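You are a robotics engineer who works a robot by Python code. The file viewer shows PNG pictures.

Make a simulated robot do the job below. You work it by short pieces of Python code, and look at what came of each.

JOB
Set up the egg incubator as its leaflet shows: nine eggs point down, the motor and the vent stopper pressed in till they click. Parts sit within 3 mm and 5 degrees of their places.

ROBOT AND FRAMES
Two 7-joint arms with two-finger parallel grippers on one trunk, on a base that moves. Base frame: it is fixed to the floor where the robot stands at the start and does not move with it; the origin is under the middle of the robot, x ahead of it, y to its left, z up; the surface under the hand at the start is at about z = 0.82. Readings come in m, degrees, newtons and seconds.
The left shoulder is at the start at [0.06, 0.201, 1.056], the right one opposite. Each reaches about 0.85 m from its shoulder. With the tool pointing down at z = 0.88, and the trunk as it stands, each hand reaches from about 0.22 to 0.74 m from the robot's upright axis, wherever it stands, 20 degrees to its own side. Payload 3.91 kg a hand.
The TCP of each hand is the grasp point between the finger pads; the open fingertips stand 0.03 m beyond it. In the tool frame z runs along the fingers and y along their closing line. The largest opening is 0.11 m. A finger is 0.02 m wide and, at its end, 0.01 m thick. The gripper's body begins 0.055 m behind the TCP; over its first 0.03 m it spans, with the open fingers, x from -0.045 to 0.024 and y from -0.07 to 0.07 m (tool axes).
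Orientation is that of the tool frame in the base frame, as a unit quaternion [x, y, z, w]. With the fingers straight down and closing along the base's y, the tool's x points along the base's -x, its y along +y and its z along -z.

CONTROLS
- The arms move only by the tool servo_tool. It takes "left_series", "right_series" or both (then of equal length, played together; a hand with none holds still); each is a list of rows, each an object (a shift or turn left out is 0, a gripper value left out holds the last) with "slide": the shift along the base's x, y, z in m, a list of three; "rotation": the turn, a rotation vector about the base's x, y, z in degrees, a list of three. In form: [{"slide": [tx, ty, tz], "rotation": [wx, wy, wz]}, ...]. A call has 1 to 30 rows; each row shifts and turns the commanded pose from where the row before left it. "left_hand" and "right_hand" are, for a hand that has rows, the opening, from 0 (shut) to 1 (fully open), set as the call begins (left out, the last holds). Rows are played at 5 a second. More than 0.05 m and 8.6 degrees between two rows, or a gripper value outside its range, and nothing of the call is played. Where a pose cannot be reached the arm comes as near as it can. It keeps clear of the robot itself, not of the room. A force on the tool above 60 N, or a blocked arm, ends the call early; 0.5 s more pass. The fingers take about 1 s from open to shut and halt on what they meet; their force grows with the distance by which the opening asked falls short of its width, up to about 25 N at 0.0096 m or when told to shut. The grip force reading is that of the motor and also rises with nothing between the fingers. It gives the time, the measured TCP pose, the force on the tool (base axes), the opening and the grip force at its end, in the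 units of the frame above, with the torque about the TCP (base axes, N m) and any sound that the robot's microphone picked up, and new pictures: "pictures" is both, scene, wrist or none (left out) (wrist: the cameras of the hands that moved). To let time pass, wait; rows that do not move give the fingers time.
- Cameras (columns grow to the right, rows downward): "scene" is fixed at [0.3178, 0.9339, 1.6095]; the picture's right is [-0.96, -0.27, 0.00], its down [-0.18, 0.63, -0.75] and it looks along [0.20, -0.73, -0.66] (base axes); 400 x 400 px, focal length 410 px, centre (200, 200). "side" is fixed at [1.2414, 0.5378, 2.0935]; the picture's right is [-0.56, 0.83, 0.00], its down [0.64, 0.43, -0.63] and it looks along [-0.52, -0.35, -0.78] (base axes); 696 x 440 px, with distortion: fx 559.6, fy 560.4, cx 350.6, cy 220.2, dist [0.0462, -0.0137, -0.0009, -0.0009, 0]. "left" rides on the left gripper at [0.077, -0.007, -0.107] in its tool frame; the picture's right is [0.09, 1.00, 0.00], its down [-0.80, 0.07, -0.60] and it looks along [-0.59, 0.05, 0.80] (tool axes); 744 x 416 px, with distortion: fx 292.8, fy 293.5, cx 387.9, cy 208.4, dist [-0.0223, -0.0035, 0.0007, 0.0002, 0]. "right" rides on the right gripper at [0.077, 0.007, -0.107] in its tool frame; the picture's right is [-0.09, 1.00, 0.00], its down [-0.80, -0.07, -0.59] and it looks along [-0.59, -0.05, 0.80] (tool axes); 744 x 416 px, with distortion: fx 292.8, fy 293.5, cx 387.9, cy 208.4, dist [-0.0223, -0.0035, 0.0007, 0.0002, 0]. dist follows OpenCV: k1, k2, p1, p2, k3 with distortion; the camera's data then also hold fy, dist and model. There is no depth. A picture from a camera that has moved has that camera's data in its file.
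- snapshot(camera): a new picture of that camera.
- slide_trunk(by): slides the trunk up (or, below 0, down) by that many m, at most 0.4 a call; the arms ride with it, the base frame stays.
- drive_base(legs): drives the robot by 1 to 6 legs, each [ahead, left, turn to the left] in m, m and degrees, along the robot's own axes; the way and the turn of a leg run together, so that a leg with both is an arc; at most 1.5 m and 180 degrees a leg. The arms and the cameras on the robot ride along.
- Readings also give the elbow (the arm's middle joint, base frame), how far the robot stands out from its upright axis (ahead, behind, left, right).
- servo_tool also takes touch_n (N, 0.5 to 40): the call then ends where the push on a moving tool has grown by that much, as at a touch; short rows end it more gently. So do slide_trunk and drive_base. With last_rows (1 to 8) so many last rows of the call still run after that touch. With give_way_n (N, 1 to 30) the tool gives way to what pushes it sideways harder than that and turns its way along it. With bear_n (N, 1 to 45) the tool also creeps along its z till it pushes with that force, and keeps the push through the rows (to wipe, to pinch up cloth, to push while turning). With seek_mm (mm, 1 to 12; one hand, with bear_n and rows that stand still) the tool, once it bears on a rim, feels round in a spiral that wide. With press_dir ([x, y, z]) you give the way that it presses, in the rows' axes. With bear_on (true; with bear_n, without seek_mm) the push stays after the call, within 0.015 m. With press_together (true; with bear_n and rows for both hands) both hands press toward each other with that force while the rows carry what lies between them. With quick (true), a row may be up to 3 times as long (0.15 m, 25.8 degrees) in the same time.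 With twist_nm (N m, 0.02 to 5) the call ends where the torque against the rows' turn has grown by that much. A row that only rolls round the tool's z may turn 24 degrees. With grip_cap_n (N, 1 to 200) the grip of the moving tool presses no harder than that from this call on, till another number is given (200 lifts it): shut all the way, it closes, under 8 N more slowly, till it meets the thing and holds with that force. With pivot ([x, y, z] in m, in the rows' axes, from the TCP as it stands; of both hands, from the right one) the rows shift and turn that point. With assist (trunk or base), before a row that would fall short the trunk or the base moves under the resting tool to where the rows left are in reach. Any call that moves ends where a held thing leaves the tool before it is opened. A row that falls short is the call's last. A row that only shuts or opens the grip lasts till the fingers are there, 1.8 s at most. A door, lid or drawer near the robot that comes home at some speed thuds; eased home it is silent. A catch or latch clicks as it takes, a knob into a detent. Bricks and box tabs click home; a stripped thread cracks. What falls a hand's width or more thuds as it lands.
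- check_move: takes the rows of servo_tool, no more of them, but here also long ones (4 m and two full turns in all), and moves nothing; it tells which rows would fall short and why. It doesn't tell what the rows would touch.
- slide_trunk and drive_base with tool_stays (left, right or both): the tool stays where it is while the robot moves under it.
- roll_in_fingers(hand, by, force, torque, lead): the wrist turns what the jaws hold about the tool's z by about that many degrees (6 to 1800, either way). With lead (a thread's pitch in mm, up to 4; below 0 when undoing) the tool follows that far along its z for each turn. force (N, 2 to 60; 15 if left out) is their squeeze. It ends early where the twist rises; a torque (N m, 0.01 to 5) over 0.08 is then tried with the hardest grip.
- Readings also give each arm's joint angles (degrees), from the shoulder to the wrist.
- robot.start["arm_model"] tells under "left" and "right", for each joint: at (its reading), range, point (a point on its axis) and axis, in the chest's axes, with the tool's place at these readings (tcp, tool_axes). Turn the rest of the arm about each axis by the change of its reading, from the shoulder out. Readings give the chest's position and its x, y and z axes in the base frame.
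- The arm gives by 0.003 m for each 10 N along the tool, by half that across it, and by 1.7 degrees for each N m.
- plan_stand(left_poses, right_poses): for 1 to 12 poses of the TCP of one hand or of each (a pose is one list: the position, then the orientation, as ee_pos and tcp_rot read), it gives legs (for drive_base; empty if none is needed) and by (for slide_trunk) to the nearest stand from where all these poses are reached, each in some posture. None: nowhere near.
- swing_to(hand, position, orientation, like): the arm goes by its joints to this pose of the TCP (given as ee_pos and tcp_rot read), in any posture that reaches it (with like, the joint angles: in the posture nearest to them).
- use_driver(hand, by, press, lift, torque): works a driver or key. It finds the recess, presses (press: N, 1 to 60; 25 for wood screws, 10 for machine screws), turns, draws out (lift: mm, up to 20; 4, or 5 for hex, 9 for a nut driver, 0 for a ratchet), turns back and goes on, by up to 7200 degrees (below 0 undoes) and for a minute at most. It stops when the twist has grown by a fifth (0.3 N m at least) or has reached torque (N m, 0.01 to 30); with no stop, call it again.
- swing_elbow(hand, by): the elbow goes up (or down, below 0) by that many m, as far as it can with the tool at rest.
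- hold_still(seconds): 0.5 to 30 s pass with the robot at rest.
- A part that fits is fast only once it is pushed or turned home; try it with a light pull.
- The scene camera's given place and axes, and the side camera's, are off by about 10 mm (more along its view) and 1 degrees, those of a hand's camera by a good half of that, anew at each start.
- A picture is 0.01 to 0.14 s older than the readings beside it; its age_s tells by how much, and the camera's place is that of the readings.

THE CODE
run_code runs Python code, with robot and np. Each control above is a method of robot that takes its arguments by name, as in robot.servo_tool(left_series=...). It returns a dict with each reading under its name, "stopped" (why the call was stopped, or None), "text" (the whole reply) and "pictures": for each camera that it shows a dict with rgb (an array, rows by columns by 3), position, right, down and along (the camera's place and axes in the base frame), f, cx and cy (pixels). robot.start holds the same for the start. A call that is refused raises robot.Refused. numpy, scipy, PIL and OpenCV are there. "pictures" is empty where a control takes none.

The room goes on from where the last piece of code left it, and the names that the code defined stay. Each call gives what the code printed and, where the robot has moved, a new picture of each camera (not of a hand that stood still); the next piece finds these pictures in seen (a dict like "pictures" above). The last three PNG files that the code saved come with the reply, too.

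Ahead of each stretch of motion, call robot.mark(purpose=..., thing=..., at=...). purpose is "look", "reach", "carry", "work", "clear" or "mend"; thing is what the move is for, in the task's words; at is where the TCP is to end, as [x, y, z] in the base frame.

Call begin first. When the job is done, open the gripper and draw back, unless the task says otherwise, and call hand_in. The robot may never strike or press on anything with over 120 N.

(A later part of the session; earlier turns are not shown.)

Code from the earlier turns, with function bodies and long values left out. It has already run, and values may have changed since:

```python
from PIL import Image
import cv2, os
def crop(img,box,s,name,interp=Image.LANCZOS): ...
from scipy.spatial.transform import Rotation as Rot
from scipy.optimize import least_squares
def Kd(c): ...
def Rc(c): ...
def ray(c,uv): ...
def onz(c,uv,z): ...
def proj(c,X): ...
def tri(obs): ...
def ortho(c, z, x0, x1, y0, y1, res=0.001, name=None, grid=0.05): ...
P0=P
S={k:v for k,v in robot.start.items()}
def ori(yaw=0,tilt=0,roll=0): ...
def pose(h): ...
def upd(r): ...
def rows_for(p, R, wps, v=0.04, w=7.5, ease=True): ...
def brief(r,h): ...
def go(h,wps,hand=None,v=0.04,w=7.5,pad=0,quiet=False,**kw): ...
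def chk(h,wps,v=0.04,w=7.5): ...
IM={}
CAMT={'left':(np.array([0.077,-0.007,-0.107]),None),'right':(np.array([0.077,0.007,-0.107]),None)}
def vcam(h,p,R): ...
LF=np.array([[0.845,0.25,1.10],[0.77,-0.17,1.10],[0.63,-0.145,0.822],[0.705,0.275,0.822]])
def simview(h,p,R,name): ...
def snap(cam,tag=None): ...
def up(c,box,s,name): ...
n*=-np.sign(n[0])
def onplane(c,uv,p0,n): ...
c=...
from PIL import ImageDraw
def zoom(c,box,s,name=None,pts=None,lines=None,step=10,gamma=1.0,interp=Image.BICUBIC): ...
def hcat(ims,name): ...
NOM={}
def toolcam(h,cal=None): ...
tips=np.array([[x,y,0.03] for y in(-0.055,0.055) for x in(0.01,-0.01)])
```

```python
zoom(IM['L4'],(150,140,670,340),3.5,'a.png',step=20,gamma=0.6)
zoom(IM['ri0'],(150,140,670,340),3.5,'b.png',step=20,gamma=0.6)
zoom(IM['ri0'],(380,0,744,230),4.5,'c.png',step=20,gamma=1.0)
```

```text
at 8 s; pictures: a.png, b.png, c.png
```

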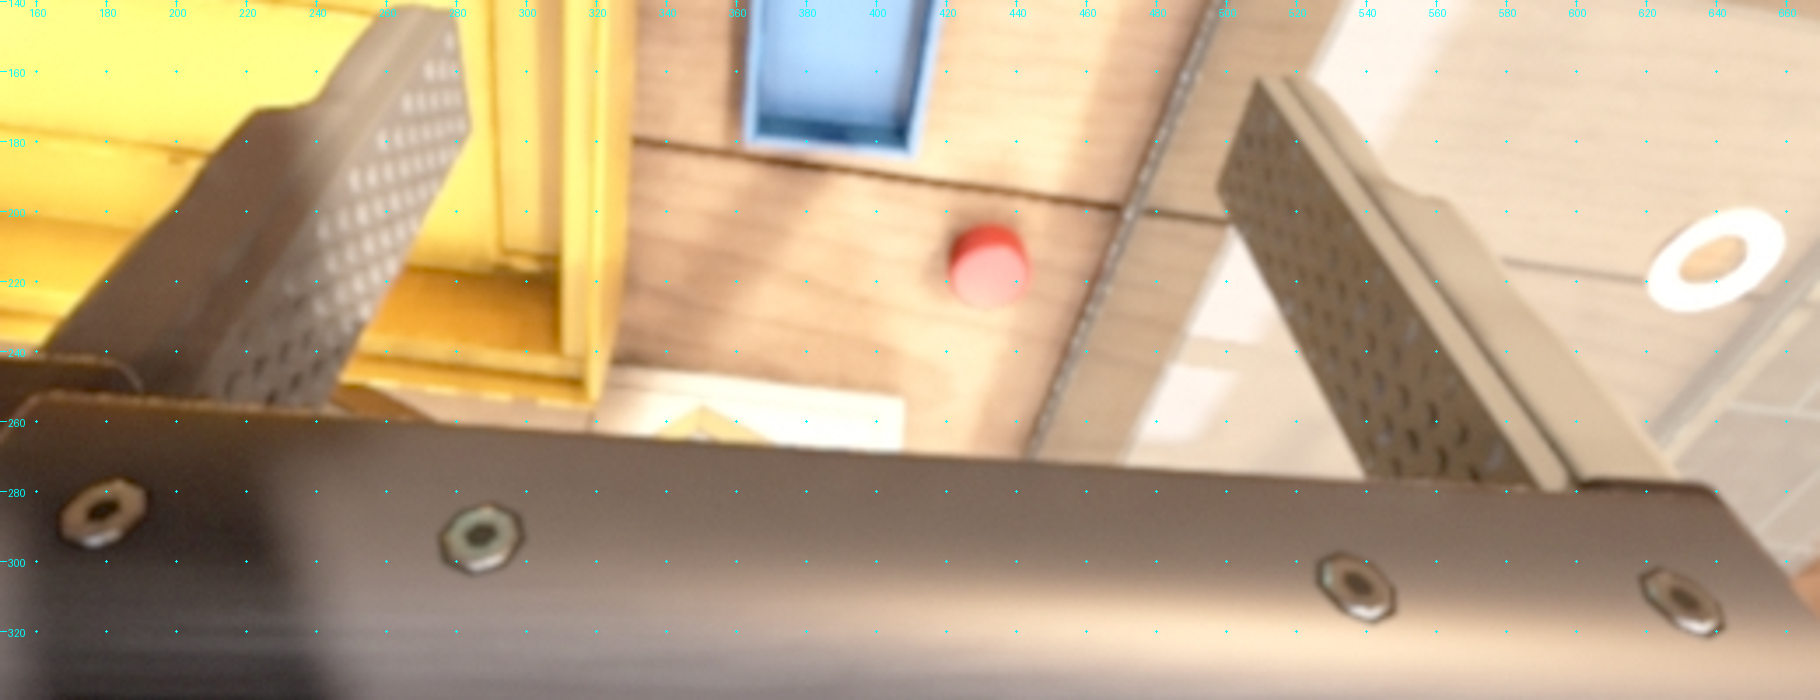

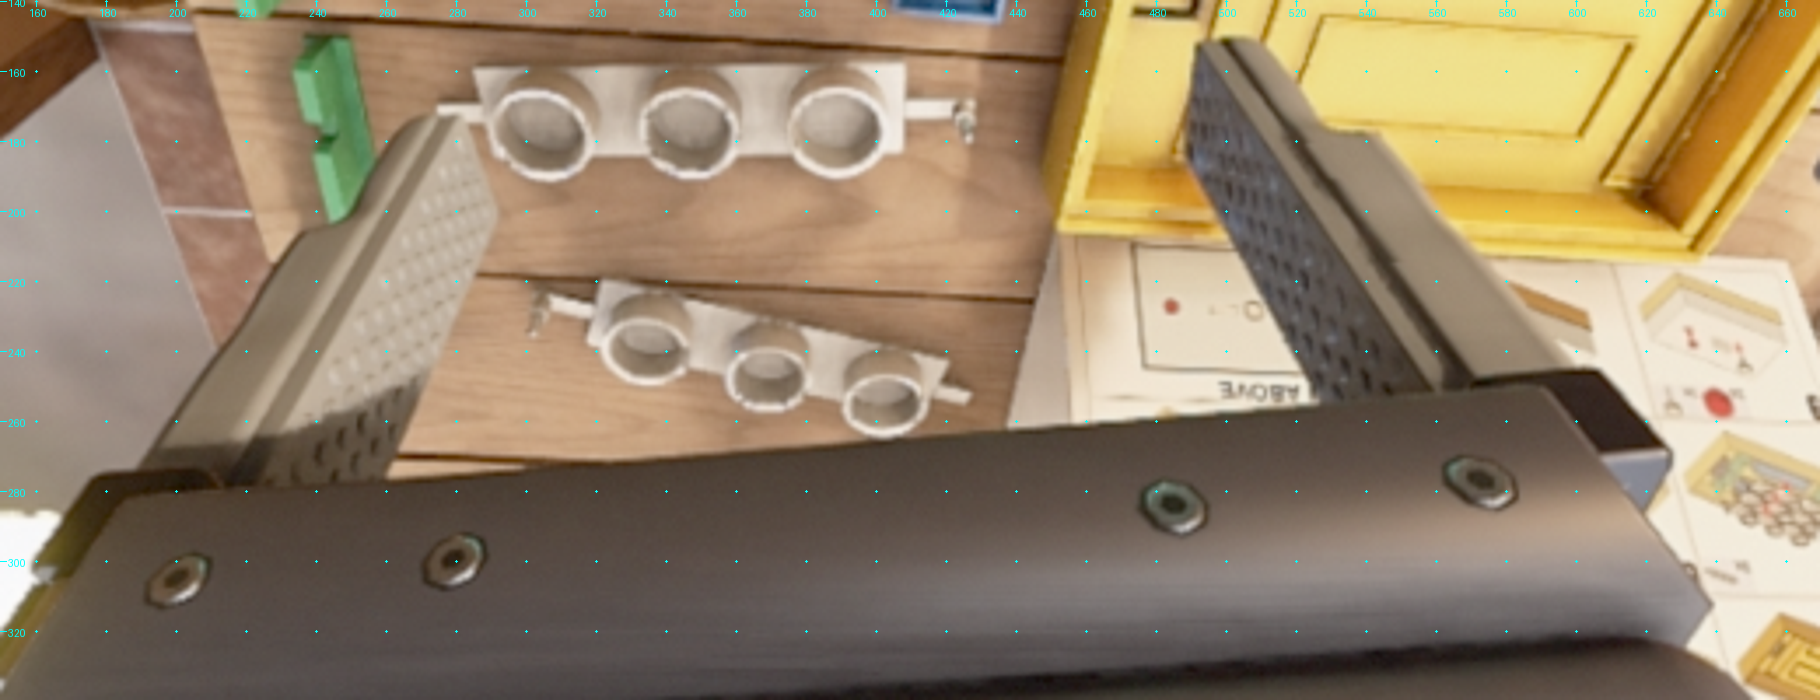

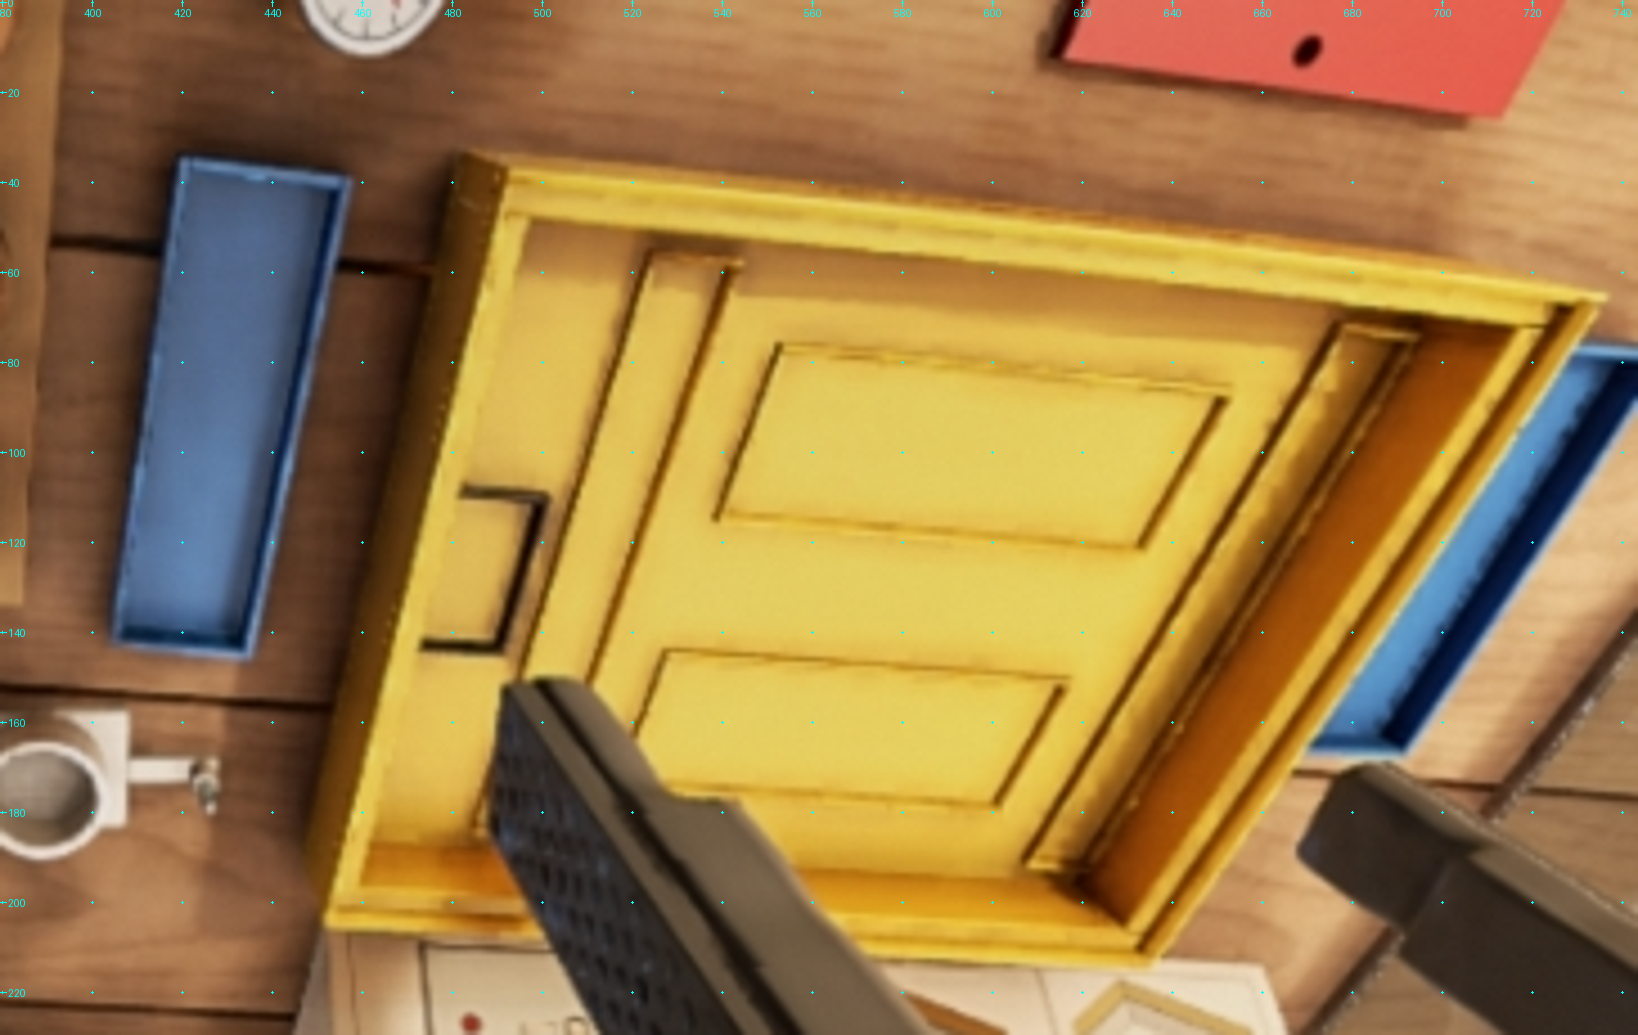

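```python
def Z(x0,y0,s): return lambda X,Y:np.array([x0+X/s-0.5,y0+Y/s-0.5])
zg=Z(150,140,3.5)
GR={'left':dict(tips=[(279.5,142.3),(284.3,177.5),(508.7,161.3),(497,193.8)],
     screws=[zg(103,512),zg(481,536),zg(1357,585),zg(1683,600)],
     lines=[(-1,1,zg(1368,478)),(1,1,zg(1545,488)),(-1,-1,zg(326,405))]),
    'right':dict(tips=[(280.3,172.3),(291.8,200.5),(491.3,151.5),(488,184.5)],
     screws=[zg(177,579),zg(455,560),zg(1174,505),zg(1482,480)],
     lines=[(-1,1,zg(1323,403)),(1,1,zg(1432,393)),(-1,-1,zg(383,480))])}
z3,z4,zl,zr=Z(180,0,4),Z(0,0,4),Z(200,0,4),Z(380,0,4.5)
PTS={'trNR':{'L4':z4(1497,5),'le0':zl(1410,310)},'trNL':{'L4':z4(1773,40),'le0':zl(1557,352)},
 'trFL':{'L4':z4(1645,740),'ri0':zr(1410,757)},'trFR':{'L4':z4(1452,723),'L3':z3(1520,635)},
 'bFL':{'L4':z4(1285,1025),'le0':zl(1037,937),'ri0':zr(1153,967)},'bNL':{'le0':zl(1423,240),'ri0':zr(1608,295)},
 'sNR':{'L3':z3(42,192),'le0':zl(185,243)},'sNL':{'L3':z3(238,205),'le0':zl(329,280),'ri0':zr(550,492)},
 'sFL':{'L3':z3(279,472),'le0':zl(315,469),'L4':z4(122,482),'ri0':zr(503,655)},'sFR':{'L3':z3(110,460),'le0':zl(186,440)},
 'dot':{'L3':z3(400,993),'L4':z4(361,1019),'le0':zl(320,885),'ri0':zr(471,1023)},
 'f1':{'L3':z3(1220,306),'L4':z4(1035,380),'le0':zl(1012,482),'ri0':zr(1143,549)},
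 'f2':{'L3':z3(1290,30),'L4':z4(1012,85),'le0':zl(1080,310),'ri0':zr(1226,395)},
 'f3':{'L3':z3(1115,707),'le0':zl(903,746),'ri0':zr(999,807)},
 'f4':{'L3':z3(533,470),'L4':z4(388,497),'le0':zl(505,500),'ri0':zr(667,652)},
 'f5':{'L3':z3(516,252),'L4':z4(296,270),'le0':zl(533,350),'ri0':zr(722,517)},
}
GM={}
m=np.ones((416,744),np.uint8); cv2.fillPoly(m,[np.int32([(255,135),(285,135),(290,180),(250,250),(530,268),(490,195),(505,155),(530,155),(570,192),(640,272),(710,360),(744,416),(20,416),(85,310),(135,235),(160,235),(218,165)])],0); GM['left']=m
m=np.ones((416,744),np.uint8); cv2.fillPoly(m,[np.int32([(268,165),(285,165),(297,200),(268,272),(515,250),(482,185),(487,145),(512,145),(548,172),(598,238),(632,260),(645,320),(730,416),(90,416),(140,320),(175,268),(232,200)])],0); GM['right']=m
def planeimg(c,o,e1,e2,w,h,res):
    A,B=np.meshgrid(np.arange(w)*res,np.arange(h)*res)
    Pt=o+A.reshape(-1,1)*e1+B.reshape(-1,1)*e2
    Y=(Pt-c['position'])@Rc(c).T
    ok=(Y[:,2]>0.03)&(np.hypot(Y[:,0],Y[:,1])<1.6*Y[:,2])
    uv=fproj(c,Y).reshape(h,w,2).astype(np.float32); uv[~ok.reshape(h,w)]=-50
    im=cv2.remap(np.ascontiguousarray(c['rgb']).astype(np.uint8),uv[...,0],uv[...,1],cv2.INTER_CUBIC)
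    mk=cv2.remap(GM.get(c.get('cam'),np.ones(c['rgb'].shape[:2],np.uint8)),uv[...,0],uv[...,1],cv2.INTER_NEAREST)
    return im,mk,uv
def fproj(c,Y):
    K,d=Kd(c); z=np.maximum(Y[:,2],1e-4); x=Y[:,0]/z;y=Y[:,1]/z;r2=x*x+y*y
    k=1+d[0]*r2+d[1]*r2*r2
    return np.c_[K[0,0]*(x*k+2*d[2]*x*y+d[3]*(r2+2*x*x))+K[0,2],K[1,1]*(y*k+d[2]*(r2+2*y*y)+2*d[3]*x*y)+K[1,2]]
def proj(c,X):
    return fproj(c,(np.array(X,float).reshape(-1,3)-np.array(c['position']))@Rc(c).T)
def hp(im):
    g=np.log(im.astype(np.float32)[...,1:].mean(2)+20); return cv2.GaussianBlur(g,(0,0),1.0)-cv2.GaussianBlur(g,(0,0),6)
def match(a,b,srch=20,r=16,n=80,thr=0.75,wood=False):
    ia,ma,ua=a; ib,mb,ub=b
    ma=ma.copy()
    if wood:
        for im_ in (ia,ib):
            hsv=cv2.cvtColor(cv2.GaussianBlur(im_,(0,0),2),cv2.COLOR_RGB2HSV)
            ma&=((hsv[...,0]>=3)&(hsv[...,0]<=18)&(hsv[...,1]>55)&(hsv[...,1]<175)).astype(np.uint8)
    m=cv2.erode(ma&mb,np.ones((2*r+3,2*r+3),np.uint8),borderValue=0)
    ga,gb=hp(ia),hp(ib)
    q=cv2.goodFeaturesToTrack(ga,n,0.01,r,mask=m,blockSize=15)
    out=[]
    if q is None: return out
    for x,y in q.reshape(-1,2).astype(int):
        if min(x,y)<r+srch or x>=ga.shape[1]-r-srch or y>=ga.shape[0]-r-srch: continue
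        res=cv2.matchTemplate(gb[y-r-srch:y+r+srch+1,x-r-srch:x+r+srch+1],ga[y-r:y+r+1,x-r:x+r+1],cv2.TM_CCOEFF_NORMED)
        j,i=np.unravel_index(res.argmax(),res.shape)
        if res[j,i]<thr or min(i,j)<1 or max(i,j)>=2*srch: continue
        P_=res[j-1:j+2,i-1:i+2].astype(float)
        g=np.array([P_[1,2]-P_[1,0],P_[2,1]-P_[0,1]])/2; hxy=(P_[2,2]+P_[0,0]-P_[0,2]-P_[2,0])/4
        H=np.array([[P_[1,2]+P_[1,0]-2*P_[1,1],hxy],[hxy,P_[2,1]+P_[0,1]-2*P_[1,1]]])
        ev=np.linalg.eigvalsh(-H)
        if ev[0]<0.012: continue
        d=-np.linalg.solve(H,g)
        if abs(d).max()>1: continue
        xb,yb=x+i-srch+d[0],y+j-srch+d[1]
        out.append((ua[y,x].astype(float),np.array([cv2.getRectSubPix(np.ascontiguousarray(ub[...,k]),(1,1),(float(xb),float(yb)))[0,0] for k in(0,1)],float),(xb-x,yb-y)))
    return out
# mean nominal mounts
def basepose(c):
    # tool pose implied by the camera data, with the nominal mount
    h=c['cam']; M=NOMR[h].T@Rc(c); R=Rot.from_matrix(M.T); return c['position']-R.apply(NOM[h][0]),R
NOMR={h:Rot.from_matrix([Rc(c)@c['tcp'][1].as_matrix() for c in IM.values() if c['cam']==h]).mean().as_matrix() for h in('left','right')}
print(NOMR)
def mount(h,d):
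    return NOM[h][0]+d[:3], NOMR[h]@Rot.from_rotvec(d[3:]).as_matrix().T
def mkcam(c,p,R,mt):
    o=dict(c); o['position']=p+R.apply(mt[0]); o['right'],o['down'],o['along']=mt[1]@R.as_matrix().T; return o
def avgpose(c,wt=0.5):
    p1,R1=c['tcp']; p2,R2=basepose(c)
    return (1-wt)*p1+wt*p2, Rot.concatenate([R1,R2]).mean([1-wt+1e-9,wt+1e-9])
MATCH=[]
def BA(keys,wt=0.5,sp=0.001,sr=0.15,verbose=True):
    hs=['left','right']; names=[n for n in PTS if sum(k in keys for k in PTS[n])>1]
    bp={k:avgpose(IM[k],wt) for k in keys}
    M=[m for m in MATCH if m[0] in keys and m[1] in keys]
    def unpack(x):
        mt={h:mount(h,x[6*i:6*i+6]) for i,h in enumerate(hs)}
        cams={}
        for i,k in enumerate(keys):
            d=x[22+6*i:28+6*i]; cams[k]=mkcam(IM[k],bp[k][0]+d[:3],Rot.from_rotvec(d[3:])*bp[k][1],mt[IM[k]['cam']])
        return mt,cams
    rays={}
    def tri2(cams,obs):
        A=np.zeros((3,3));b=np.zeros(3)
        for k,v in obs:
            v=v@Rc(cams[k]);Mx=np.eye(3)-np.outer(v,v);A+=Mx;b+=Mx@cams[k]['position']
        return np.linalg.solve(A,b)
    loc=lambda k,uv:ray(IM[k],uv)@Rc(IM[k]).T
    OB={n:[(k,loc(k,uv)[0]) for k,uv in PTS[n].items() if k in keys] for n in names}
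    ML=[(a,b,pl,loc(a,ua),ub) for a,b,pl,ua,ub in M]
    def f(x,parts=False):
        mt,cams=unpack(x); tz,tw,xs,zs,y1,y2=x[12:18]; r={}
        r['prior']=np.r_[x[0:3]/0.006,x[3:6]/0.01,x[6:9]/0.006,x[9:12]/0.01,(tz-0.03)/0.001,(tw-0.01)/0.001,(x[18]-0.82)/0.02,x[19:22]/0.1,(xs-0.024)/0.005]
        r['pose']=(x[22:].reshape(-1,6)/np.r_[[sp]*3,[np.radians(sr)]*3]).ravel()
        g=[]
        for h in hs:
            tc=toolcam(h,mt[h]); G=GR[h]
            g+=list((proj(tc,[[a*tw,b*0.055,tz] for b in(-1,1) for a in(1,-1)])-np.array(G['tips'])).ravel()/0.5)
            g+=list((proj(tc,[[xs,y,zs] for y in(-y2,-y1,y1,y2)])-np.array(G['screws'])).ravel()/0.5)
            for a,b,uv in G['lines']:
                nn=np.cross(np.array([a*tw,b*0.055,0])-tc['position'],[0,0,1]); nn/=np.linalg.norm(nn); g.append(ray(tc,uv)[0]@nn*293/0.7)
        r['grip']=np.array(g); w=[];XP={}
        for n_ in names:
            X=tri2(cams,OB[n_]); XP[n_]=X
            for k,_ in OB[n_]: w+=list((proj(cams[k],X)[0]-PTS[n_][k])/0.7)
        r['pts']=np.array(w); w=[np.zeros(0)]
        for a,b,pl,va,ub in ML:
            if pl=='T': p0,nn=np.array([0,0,x[18]]),np.array([0,0,1.])
            else: nn=Rot.from_rotvec(x[20]*LE1+x[21]*LE2).apply(LN); p0=LF.mean(0)+x[19]*LN
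            v=va@Rc(cams[a]); o=cams[a]['position']; X=o+v*(((p0-o)@nn)/(v@nn))[:,None]
            e=(proj(cams[b],X)-ub)/0.7/max(1,np.sqrt(len(ub)/12)); s=np.sqrt((e**2).sum(1))[:,None]*max(1,np.sqrt(len(ub)/12))+1e-9
            w.append((e*np.sqrt(np.log1p((s/1.5)**2))*1.5/s).ravel())
        r['match']=np.concatenate(w)
        if parts: return r,XP,mt,cams
        return np.concatenate(list(r.values()))
    x0=np.zeros(22+6*len(keys)); x0[12:19]=[0.03,0.01,0.024,-0.06,0.03,0.055,0.82]
    if 'XB' in globals(): x0[:22]=XB
    s=least_squares(f,x0,x_scale=1e-3,diff_step=None)
    r,XP,mt,cams=f(s.x,True)
    cov=np.linalg.inv(s.jac.T@s.jac); sd=np.sqrt(np.diag(cov))
    if verbose:
        print('cost',round(s.cost,1),{k:(len(v),round(float(np.sqrt(np.mean(v**2))),2)) for k,v in r.items() if len(v)})
        for i,h in enumerate(hs): print(h,s.x[6*i:6*i+3]*1e3,np.degrees(s.x[6*i+3:6*i+6]),'sd',sd[6*i:6*i+3]*1e3,np.degrees(sd[6*i+3:6*i+6]))
        print(s.x[12:22],'sd z',sd[18])
    return s.x,XP,mt,cams
LN=n.copy(); LE1=(LF[1]-LF[0])/np.linalg.norm(LF[1]-LF[0]); LE2=np.cross(LE1,LN); LE2*=-np.sign(LE2[2])
for wt in(0,0.5,1):
    x,XP,MT,CM=BA(['le0','L3','L4','ri0'],wt)
print(XP)
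```

```text
{'left': array([[ 0.0874,  0.9962,  0.0003],
       [-0.8007,  0.0704, -0.595 ],
       [-0.5927,  0.0518,  0.8038]]), 'right': array([[-0.0871,  0.9962, -0.0002],
       [-0.8004, -0.07  , -0.5954],
       [-0.5931, -0.0517,  0.8035]])}
cost 25.8 {'prior': (19, 0.67), 'pose': (24, 0.36), 'grip': (38, 0.65), 'pts': (94, 0.51)}
left [-6.1443 -2.6427  9.6622] [-0.0126 -0.3989 -0.1401] sd [0.361  0.2863 1.0337] [0.0837 0.1868 0.0996]
right [ 2.9068 -0.2349  0.3048] [-0.8384  0.0383  0.6647] sd [0.3898 0.2436 1.0394] [0.0772 0.1825 0.096 ]
[ 0.0297  0.0095  0.0231 -0.0625  0.0247  0.045   0.82   -0.      0.      0.    ] sd z 0.02
cost 24.6 {'prior': (19, 0.66), 'pose': (24, 0.28), 'grip': (38, 0.65), 'pts': (94, 0.5)}
left [-6.2329 -2.6371  9.5866] [-0.0108 -0.3492 -0.1406] sd [0.3607 0.2862 1.0337] [0.0837 0.1866 0.0996]
right [ 2.8173 -0.2457  0.23  ] [-0.8381  0.0815  0.6579] sd [0.3897 0.2434 1.0394] [0.0772 0.1824 0.096 ]
[ 0.0297  0.0095  0.023  -0.0626  0.0247  0.045   0.82   -0.      0.     -0.    ] sd z 0.02
cost 25.0 {'prior': (19, 0.66), 'pose': (24, 0.35), 'grip': (38, 0.65), 'pts': (94, 0.5)}
left [-6.3211 -2.6314  9.5124] [-0.0089 -0.2996 -0.1411] sd [0.3605 0.2861 1.0337] [0.0837 0.1863 0.0995]
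right [ 2.7278 -0.2565  0.1565] [-0.8378  0.1245  0.6511] sd [0.3895 0.2431 1.0394] [0.0772 0.1822 0.096 ]
[ 0.0297  0.0095  0.023  -0.0626  0.0247  0.045   0.82    0.     -0.     -0.    ] sd z 0.02
{'trNR': array([0.4309, 0.2476, 0.8344]), 'trNL': array([0.4372, 0.2966, 0.8346]), 'trFL': array([0.5842, 0.2779, 0.8347]), 'trFR': array([0.5795, 0.2295, 0.8333]), 'bFL': array([0.6515, 0.1825, 0.8664]), 'bNL': array([0.4088, 0.2273, 0.865 ]), 'sNR': array([ 0.4463, -0.106 ,  0.8292]), 'sNL': array([ 0.4536, -0.0665,  0.8266]), 'sFL': array([ 0.5096, -0.0771,  0.8302]), 'sFR': array([ 0.5019, -0.114 ,  0.834 ]), 'dot': array([ 0.6545, -0.084 ,  0.8603]), 'f1': array([0.4944, 0.145 , 0.827 ]), 'f2': array([0.4422, 0.1543, 0.8255]), 'f3': array([0.596 , 0.1266, 0.8276]), 'f4': array([ 0.5166, -0.0171,  0.8264]), 'f5': array([ 0.4679, -0.0077,  0.8275])}
at 8 s; pictures: none, as the robot has not moved
```

```python
XB=x[:22].copy()
def cam(k):
    c=IM[k] if isinstance(k,str) else k
    if isinstance(k,str) and k in CM: return CM[k]
    p,R=avgpose(c); return mkcam(c,p,R,MT[c['cam']])
ZT=0.82
def addT(a,b,res=0.0008,srch=10,**kw):
    o=np.array([0.2,-0.6,ZT]); W,H=int(0.75/res),int(1.25/res)
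    for k in(a,b):
        if k not in TCACHE: TCACHE[k]=planeimg(cam(k),o,np.array([1.,0,0]),np.array([0,1.,0]),W,H,res)
    m=match(TCACHE[a],TCACHE[b],srch=srch,wood=True,**kw)
    if len(m)>=4: MATCH.append((a,b,'T',np.array([q[0] for q in m]),np.array([q[1] for q in m])))
    return len(m),(np.median([q[2] for q in m],0)*res*1e3 if m else None)
def addL(a,b,res=0.0007):
    o=LF.mean(0)+XB[19]*LN-0.25*LE1-0.2*LE2
    A,B=[planeimg(cam(k),o,LE1,LE2,int(0.5/res),int(0.4/res),res) for k in(a,b)]
    A[1][:50]=0;A[1][-55:]=0;A[1][:,:60]=0;A[1][:,-60:]=0
    m=match(A,B,srch=40,r=18,thr=0.7)
    if len(m)>=4: MATCH.append((a,b,'L',np.array([q[0] for q in m]),np.array([q[1] for q in m])))
    return len(m),(np.median([q[2] for q in m],0)*res*1e3 if m else None)
TCACHE={};MATCH=[]
import itertools
for a,b in itertools.combinations(['le0','L3','L4','ri0','L1'],2): print(a,b,addT(a,b))
for a,b in [('L1','L2'),('ri0','L1'),('L4','L1'),('le0','L1'),('L4','L2')]: print(a,b,addL(a,b))
KEYS=['le0','L3','L4','ri0','L1','L2']
for wt in(0,1,0.5): x,XP,MT,CM=BA(KEYS,wt)
XB=x[:22].copy(); print(x[22:].reshape(-1,6)*[1e3,1e3,1e3,57.3,57.3,57.3]); print(XP)
```

```text
le0 L3 (24, array([-0.9054,  2.2744]))
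le0 L4 (0, None)
le0 ri0 (16, array([ 0.8252, -3.0371]))
le0 L1 (11, array([ 6.8442, -1.69  ]))
L3 L4 (2, array([-1.2164,  0.7199]))
L3 ri0 (10, array([ 1.6308, -5.2453]))
L3 L1 (0, None)
L4 ri0 (2, array([0.8084, 0.235 ]))
L4 L1 (0, None)
ri0 L1 (2, array([4.7111, 1.5708]))
L1 L2 (19, array([ 3.3699, -1.1892]))
ri0 L1 (10, array([ 1.9452, -3.5288]))
L4 L1 (6, array([-0.764 , -3.7136]))
le0 L1 (0, None)
L4 L2 (0, None)
cost 44.0 {'prior': (19, 0.72), 'pose': (36, 0.51), 'grip': (38, 0.66), 'pts': (94, 0.53), 'match': (192, 0.37)}
left [-6.0054 -2.6669  8.7497] [-0.0083 -0.4729 -0.1579] sd [0.2894 0.2293 0.899 ] [0.0689 0.1489 0.0812]
right [ 3.031  -0.1733 -0.6163] [-0.8221 -0.0131  0.6935] sd [0.3329 0.2209 0.9034] [0.0729 0.1548 0.0904]
[ 0.0287  0.0096  0.0231 -0.0635  0.0247  0.045   0.8173 -0.0033 -0.0474 -0.0034] sd z 0.001524201096390775
cost 43.2 {'prior': (19, 0.73), 'pose': (36, 0.51), 'grip': (38, 0.66), 'pts': (94, 0.51), 'match': (192, 0.37)}
left [-5.9764 -2.663   8.7012] [-0.0054 -0.4821 -0.1628] sd [0.2897 0.2297 0.8988] [0.069  0.149  0.0813]
right [ 3.068  -0.2098 -0.6559] [-0.8328 -0.0275  0.6793] sd [0.3334 0.2206 0.9031] [0.0729 0.155  0.0904]
[ 0.0287  0.0096  0.0232 -0.0635  0.0247  0.045   0.8179 -0.0002 -0.0443 -0.0052] sd z 0.0015232508668017706
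cost 41.9 {'prior': (19, 0.73), 'pose': (36, 0.42), 'grip': (38, 0.66), 'pts': (94, 0.52), 'match': (192, 0.37)}
left [-5.9909 -2.6651  8.7245] [-0.0069 -0.4774 -0.1604] sd [0.2895 0.2295 0.8989] [0.0689 0.1489 0.0813]
right [ 3.0495 -0.1914 -0.6371] [-0.8274 -0.0203  0.6864] sd [0.3331 0.2207 0.9032] [0.0729 0.1549 0.0904]
[ 0.0287  0.0096  0.0232 -0.0635  0.0247  0.045   0.8176 -0.0017 -0.0459 -0.0043] sd z 0.0015232376139863277
[[ 0.4484 -0.2269  0.4485 -0.0205 -0.0031  0.0141]
 [-0.3403  0.3123  0.7246 -0.0096 -0.1129  0.0239]
 [ 0.6365 -0.0189 -0.1795 -0.0277 -0.0324  0.0901]
 [ 0.4415 -0.4952 -0.0628 -0.0426 -0.0329 -0.0972]
 [-0.1525  0.4695 -0.9551  0.0245  0.0463 -0.08  ]
 [-1.0338 -0.0407  0.0305  0.0003  0.0309  0.052 ]]
{'trNR': array([0.4329, 0.2477, 0.8345]), 'trNL': array([0.4392, 0.2971, 0.8342]), 'trFL': array([0.5869, 0.2782, 0.8359]), 'trFR': array([0.5813, 0.2297, 0.8355]), 'bFL': array([0.6539, 0.1825, 0.868 ]), 'bNL': array([0.4105, 0.226 , 0.8675]), 'sNR': array([ 0.4484, -0.106 ,  0.8312]), 'sNL': array([ 0.4557, -0.0668,  0.8279]), 'sFL': array([ 0.5117, -0.0774,  0.8317]), 'sFR': array([ 0.504 , -0.114 ,  0.8362]), 'dot': array([ 0.6569, -0.0844,  0.8622]), 'f1': array([0.4965, 0.1448, 0.8283]), 'f2': array([0.4442, 0.1541, 0.8268]), 'f3': array([0.5986, 0.1267, 0.8286]), 'f4': array([ 0.5187, -0.0174,  0.8279]), 'f5': array([ 0.47 , -0.008,  0.829])}
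at 8 s; pictures: none, as the robot has not moved
```

```python
ZT=0.818
def frame(o,yaw):
    R=Rot.from_euler('z',yaw,degrees=True); o=np.array([o[0],o[1],0.])
    return (lambda q:o+R.apply(np.array(q,float))),(lambda X:R.inv().apply(np.array(X,float)-o))
def top(c,z,o,yaw,a0,a1,b0,b1,res=0.00025,name=None,grid=0.02,gamma=1.0,polys=None,chan=None):
    W_,_=frame(o,yaw); R=Rot.from_euler('z',yaw,degrees=True)
    w,h=int((b1-b0)/res),int((a1-a0)/res)
    im,_,_=planeimg(c,W_([a1,b1,z]),R.apply([0,-1,0]),R.apply([-1,0,0]),w,h,res)
    if gamma!=1: im=(255*(im/255.)**gamma).astype(np.uint8)
    im=Image.fromarray(im); d=ImageDraw.Draw(im); f=lambda a,b:((b1-b)/res,(a1-a)/res)
    if grid:
        for a in np.arange(np.ceil(a0/grid)*grid,a1,grid):
            _,y=f(a,0); d.line([(0,y),(8,y)],fill=(0,255,255)); d.text((10,y-5),'%d'%round(a*1e3),fill=(0,255,255))
            for b in np.arange(np.ceil(b0/grid)*grid,b1,grid):
                x,y=f(a,b); d.line([(x-2,y),(x+2,y)],fill=(0,200,255)); d.line([(x,y-2),(x,y+2)],fill=(0,200,255))
        for b in np.arange(np.ceil(b0/grid)*grid,b1,grid):
            x,_=f(0,b); d.line([(x,0),(x,8)],fill=(0,255,255)); d.text((x-8,9),'%d'%round(b*1e3),fill=(0,255,255))
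    for Pl in polys or []: d.line([f(q[0],q[1]) for q in Pl],fill=(255,0,255))
    if name: im.save(name)
    return im
BO=np.array([0.503,0.049]); BY=-10.2
for k,nm in(('L3','a.png'),('le0','b.png'),('ri0','c.png')):
    top(cam(k),0.827,BO,BY,-0.13,0.13,-0.18,0.18,name=nm,gamma=1.6 if k!='ri0' else 1)
```

```text
at 8 s; pictures: a.png, b.png, c.png
```

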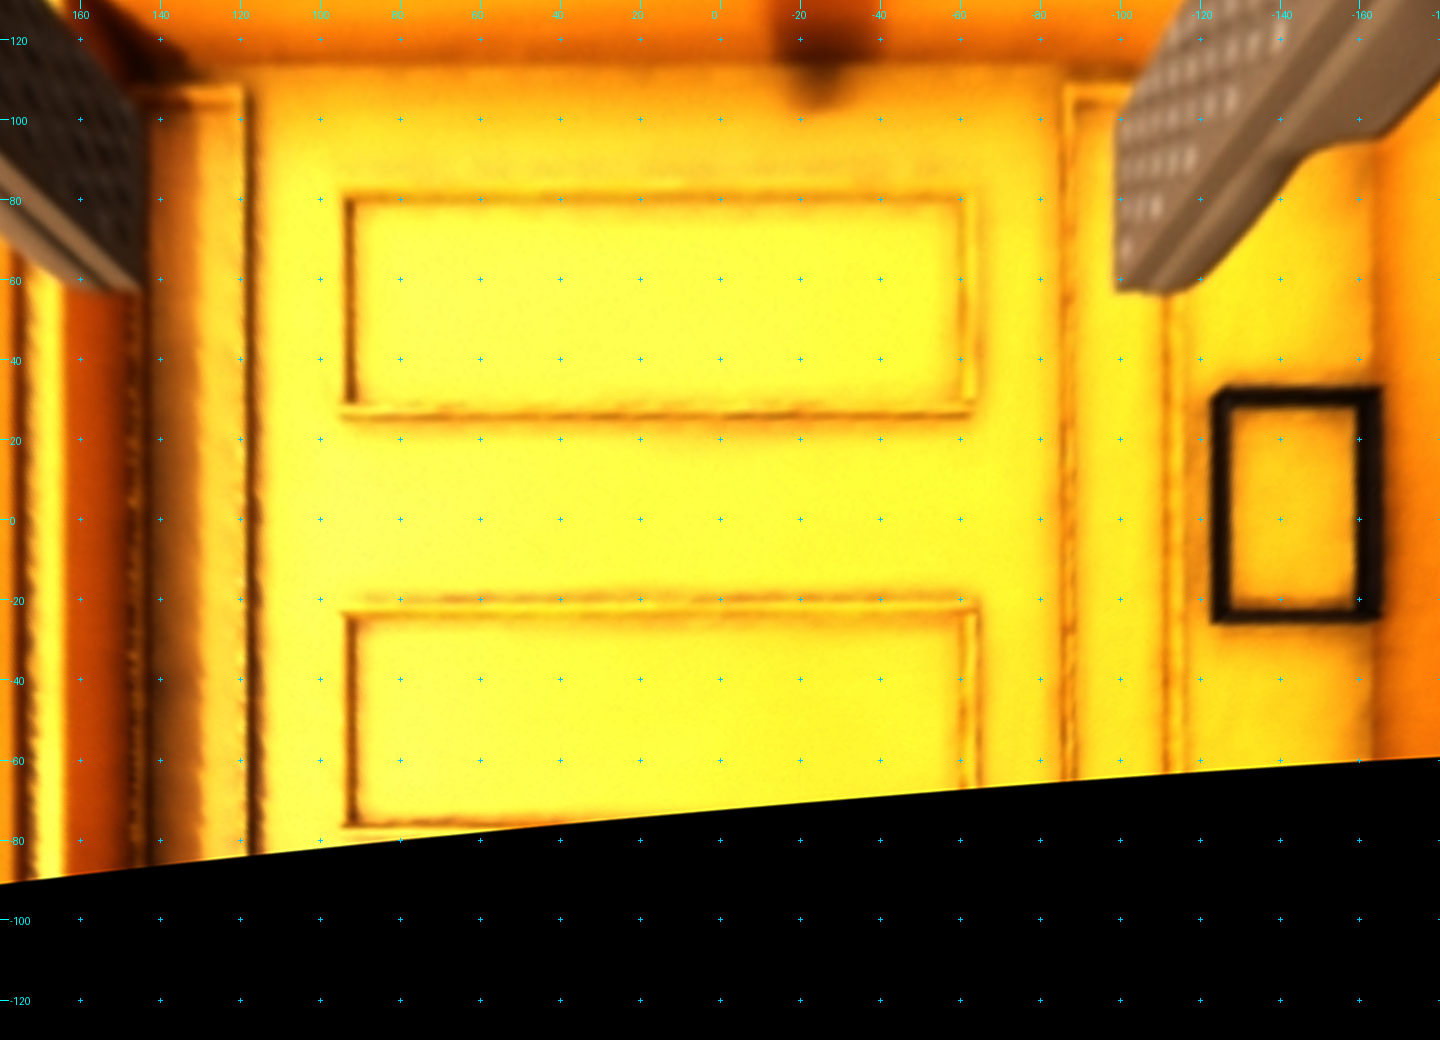

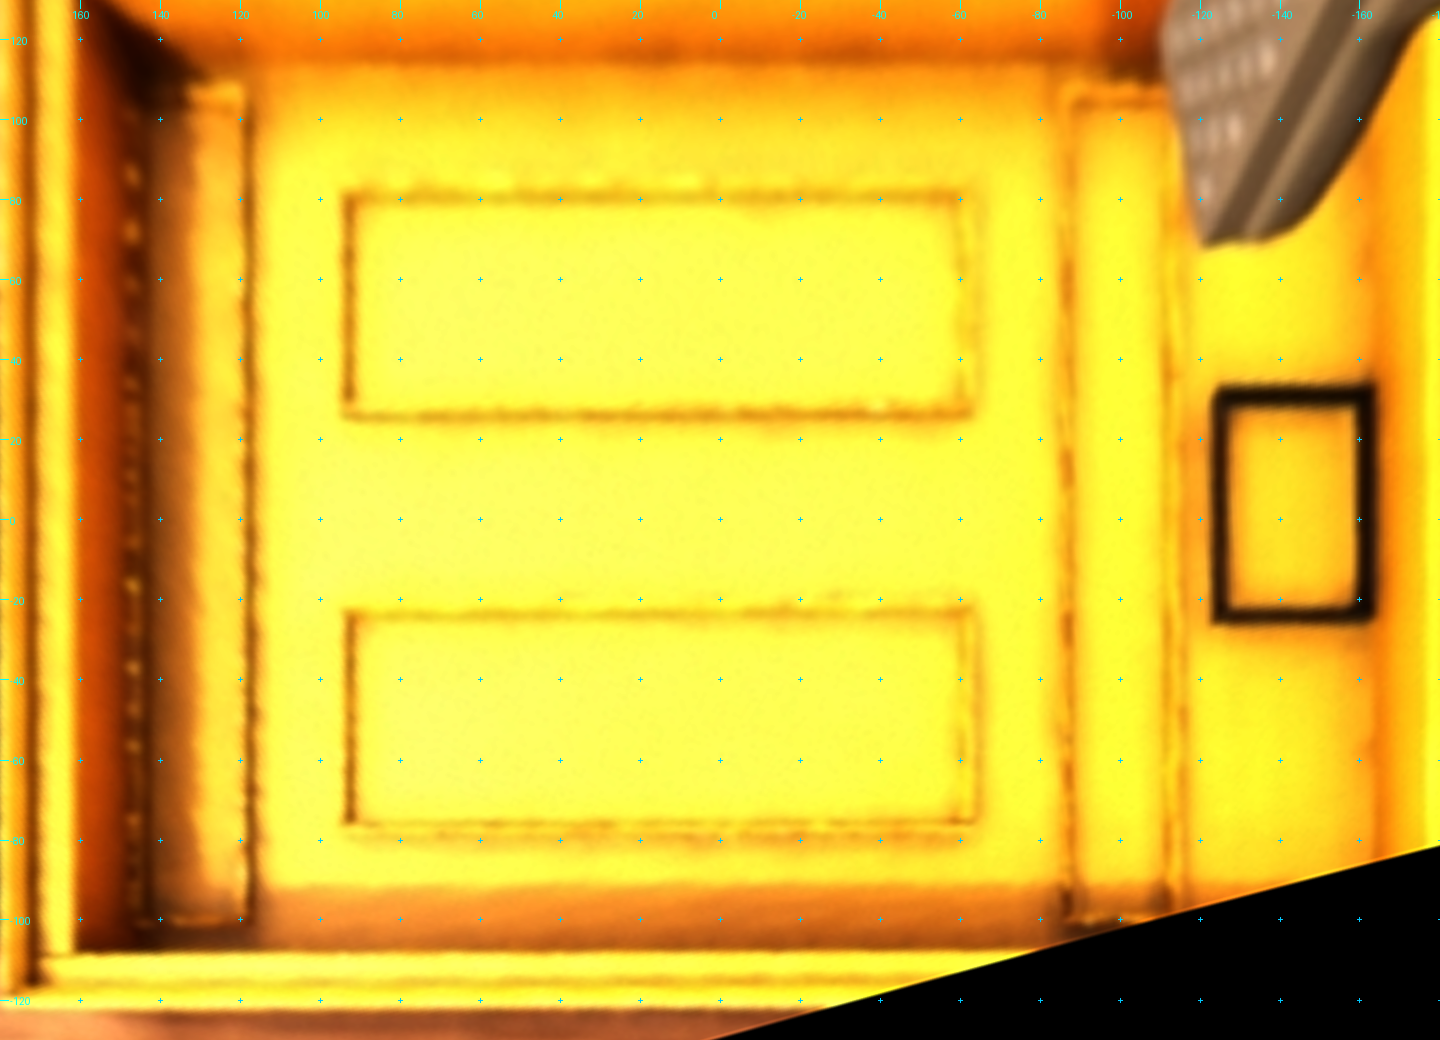

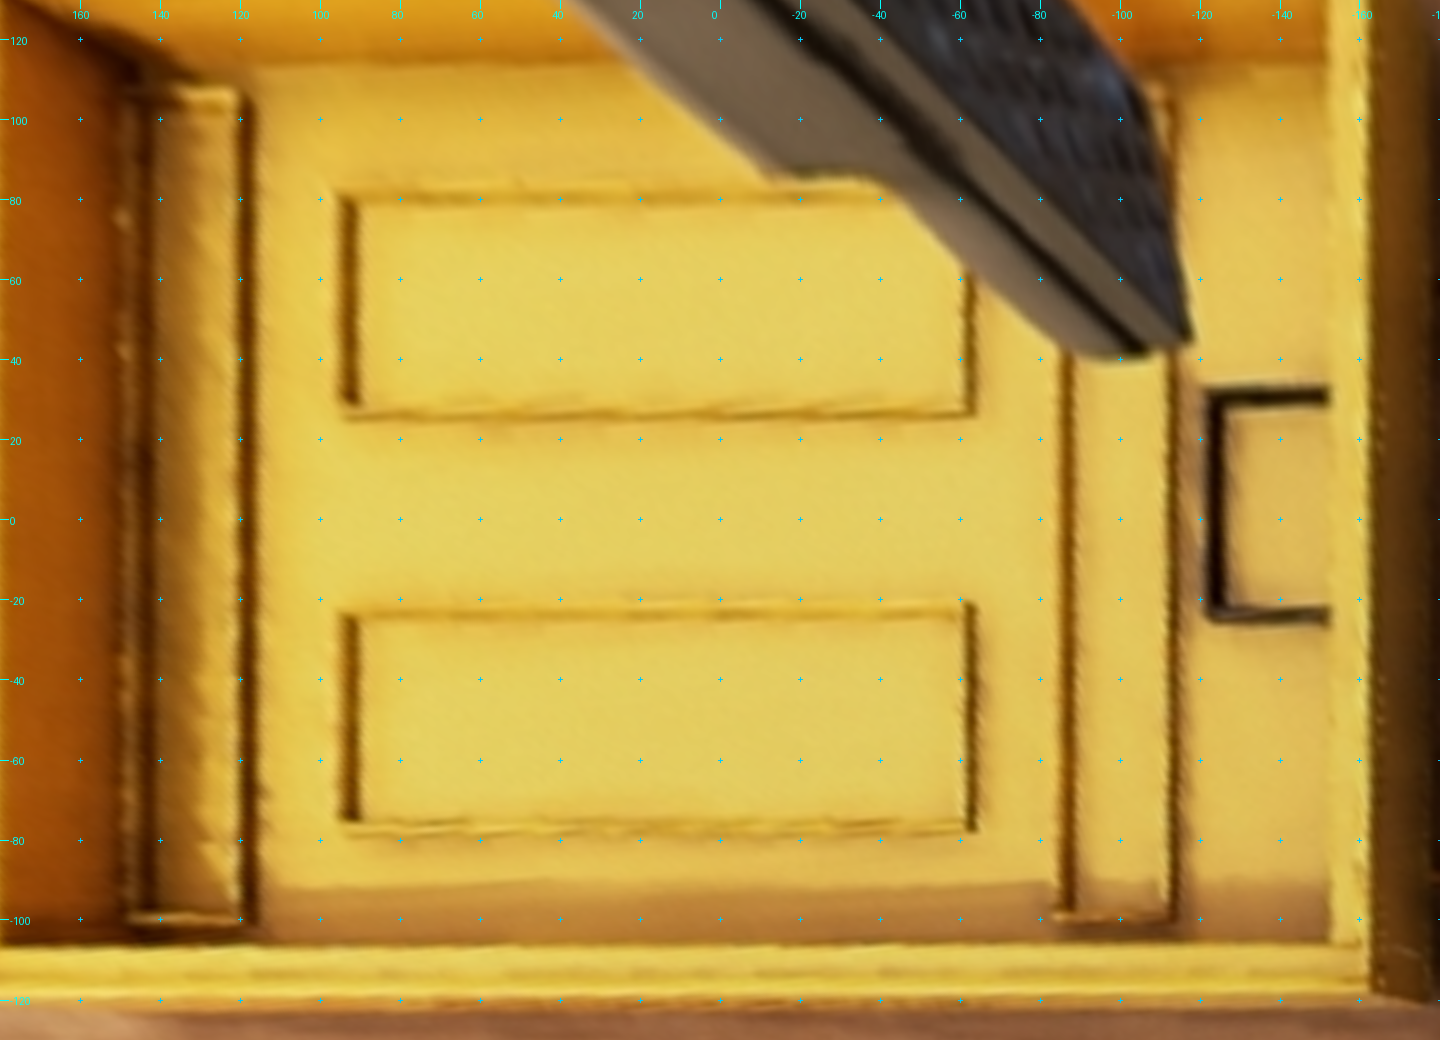

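```python
BO=frame(BO,BY)[0]([0.0027,0.016,0])[:2]; BY=-9.8; Wb,Bb=frame(BO,BY); print(BO)
tc=toolcam('left',MT['left'])
print(onplane(tc,[(257,144),(240,167),(222,170),(199,199),(163,237)],np.array([0.0096,0,0]),np.array([1.,0,0])))
from scipy.spatial.transform import Slerp
def rows_for(p,R,wps,v=0.04,w=7.5,blend=0.03):
    pts=[(np.array(p,float),R,v)]+[(np.array(q[0],float),q[1],q[2] if len(q)>2 else v) for q in wps]
    D=[];  # dense samples (pos,Rot,speed)
    def lerp(i,t):
        a,b=pts[i],pts[i+1]; return a[0]+(b[0]-a[0])*t, Rot.from_rotvec((b[1]*a[1].inv()).as_rotvec()*t)*a[1]
    L=[np.linalg.norm(pts[i+1][0]-pts[i][0]) for i in range(len(pts)-1)]
    cut=[min(0.45,blend/max(l,1e-9)) for l in L]
    for i in range(len(L)):
        t0=cut[i] if i>0 else 0; t1=1-cut[i] if i<len(L)-1 else 1
        for t in np.linspace(t0,t1,30): D.append((*lerp(i,t),pts[i+1][2]))
        if i<len(L)-1:
            for t in np.linspace(0,1,14)[1:-1]:
                a=lerp(i,t1+(1-t1)*t); b=lerp(i+1,cut[i+1]*t)
                D.append((a[0]+(b[0]-a[0])*t,Rot.from_rotvec((b[1]*a[1].inv()).as_rotvec()*t)*a[1],pts[i+1][2]*(1-t)+pts[i+2][2]*t))
    s=[0]
    for a,b in zip(D[:-1],D[1:]): s.append(s[-1]+max(np.linalg.norm(b[0]-a[0])/b[2],np.degrees((b[1]*a[1].inv()).magnitude())/w,1e-7))
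    s=np.array(s); n=max(1,int(np.ceil(s[-1]-1e-3))); ss=np.minimum(np.linspace(0,s[-1],n+1),s[-1])
    Pp=np.array([np.interp(ss,s,[d[0][k] for d in D]) for k in range(3)]).T
    Rr=Slerp(s,Rot.concatenate([d[1] for d in D]))(ss)
    return [{'slide':(Pp[i+1]-Pp[i]).tolist(),'rotation':np.degrees((Rr[i+1]*Rr[i].inv()).as_rotvec()).tolist()} for i in range(n)]
EST={}   # best estimate of each tool pose (from the last picture), else the reading
def est(h): return EST.get(h) or pose(h)
def go(h,wps,hand=None,v=0.04,w=7.5,pad=0,quiet=False,blend=0.03,start=None,**kw):
    p,R=start or est(h)
    rows=rows_for(p,R,wps,v,w,blend)+[{'slide':[0,0,0]}]*pad
    a={}
    if hand is not None: a[h+'_hand']=float(min(1,hand/0.11))
    EST.pop(h,None)
    for i in range(0,len(rows),30):
        a[h+'_series']=rows[i:i+30]
        r=upd(robot.servo_tool(**a,**kw))
        if r.get('stopped'): break
    if not quiet: brief(r,h)
    return r
def rel(h,d,rot=(0,0,0),**kw):
    p,R=est(h); return go(h,[(p+np.array(d,float),Rot.from_rotvec(rot,degrees=True)*R)],**kw)
def grip(h,wd,cap=None,n=1):
    kw={h+'_series':[{'slide':[0,0,0]}]*n,h+'_hand':float(min(1,wd/0.11))}
    if cap: kw['grip_cap_n']=cap
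    r=upd(robot.servo_tool(**kw)); brief(r,h); return r
def look(h,tag):
    c=snap(h,tag); EST[h]=avgpose(c); CM.pop(tag,None)
    print(tag,'est',EST[h][0],'read',c['tcp'][0],'yaw %.2f'%yawof(EST[h][1]),'z',EST[h][1].apply([0,0,1])); return cam(tag)
def yawof(R):
    y=R.apply([0,1,0]); return np.degrees(np.arctan2(-y[0],y[1]))
def brief(r,h):
    p,R=pose(h); z=R.apply([0,0,1])
    print(h,'t=%.1f'%S['time_s'],'pos',p,'yaw %.1f'%yawof(R),'z',z,'F',S[h+'_wrist_force'],'T',S[h+'_ft_torque'],'open',S[h+'_opening'],'gf',S[h+'_grip_force'],'stop',r.get('stopped'))
    extra=[l for l in r['text'].split('\n') if not any(l.startswith(k) for k in ['time_s','left_','right_','trunk','robot x','stands','chest','left joints allow','right joints allow'])]
    if extra: print('   ',extra)
def rect(a,b,la,lb): return [(a-la/2,b-lb/2),(a+la/2,b-lb/2),(a+la/2,b+lb/2),(a-la/2,b+lb/2),(a-la/2,b-lb/2)]
robot.mark(purpose='reach',thing='left water tray',at=[0.5022,0.2642,0.853])
r=go('left',[([0.5022,0.2642,0.905],ori(-7.1))],hand=0.063,v=0.03)
c=look('left','L5')
top(c,0.835,(0.5101,0.2632),-7.1,-0.1,0.1,-0.09,0.07,name='a.png',polys=[rect(0,0,0.15,0.05)],res=0.0002)
```

```text
[0.5085 0.0643]
[[ 0.0096 -0.064   0.025 ]
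 [ 0.0096 -0.0632  0.0038]
 [ 0.0096 -0.0688  0.0005]
 [ 0.0096 -0.0678 -0.0188]
 [ 0.0096 -0.0685 -0.0376]]
left t=9.2 pos [0.5015 0.2632 0.9038] yaw -6.9 z [-0.0001 -0.002  -1.    ] F [-0.1, 0.6, -0.2] T [0.01, -0.04, -0.01] open 0.0626 gf 0.0 stop None
L5 est [0.5004 0.263  0.9041] read [0.5015 0.2632 0.9038] yaw -6.86 z [-0.0004 -0.0018 -1.    ]
at 9 s; pictures: scene, left, side, a.png
```

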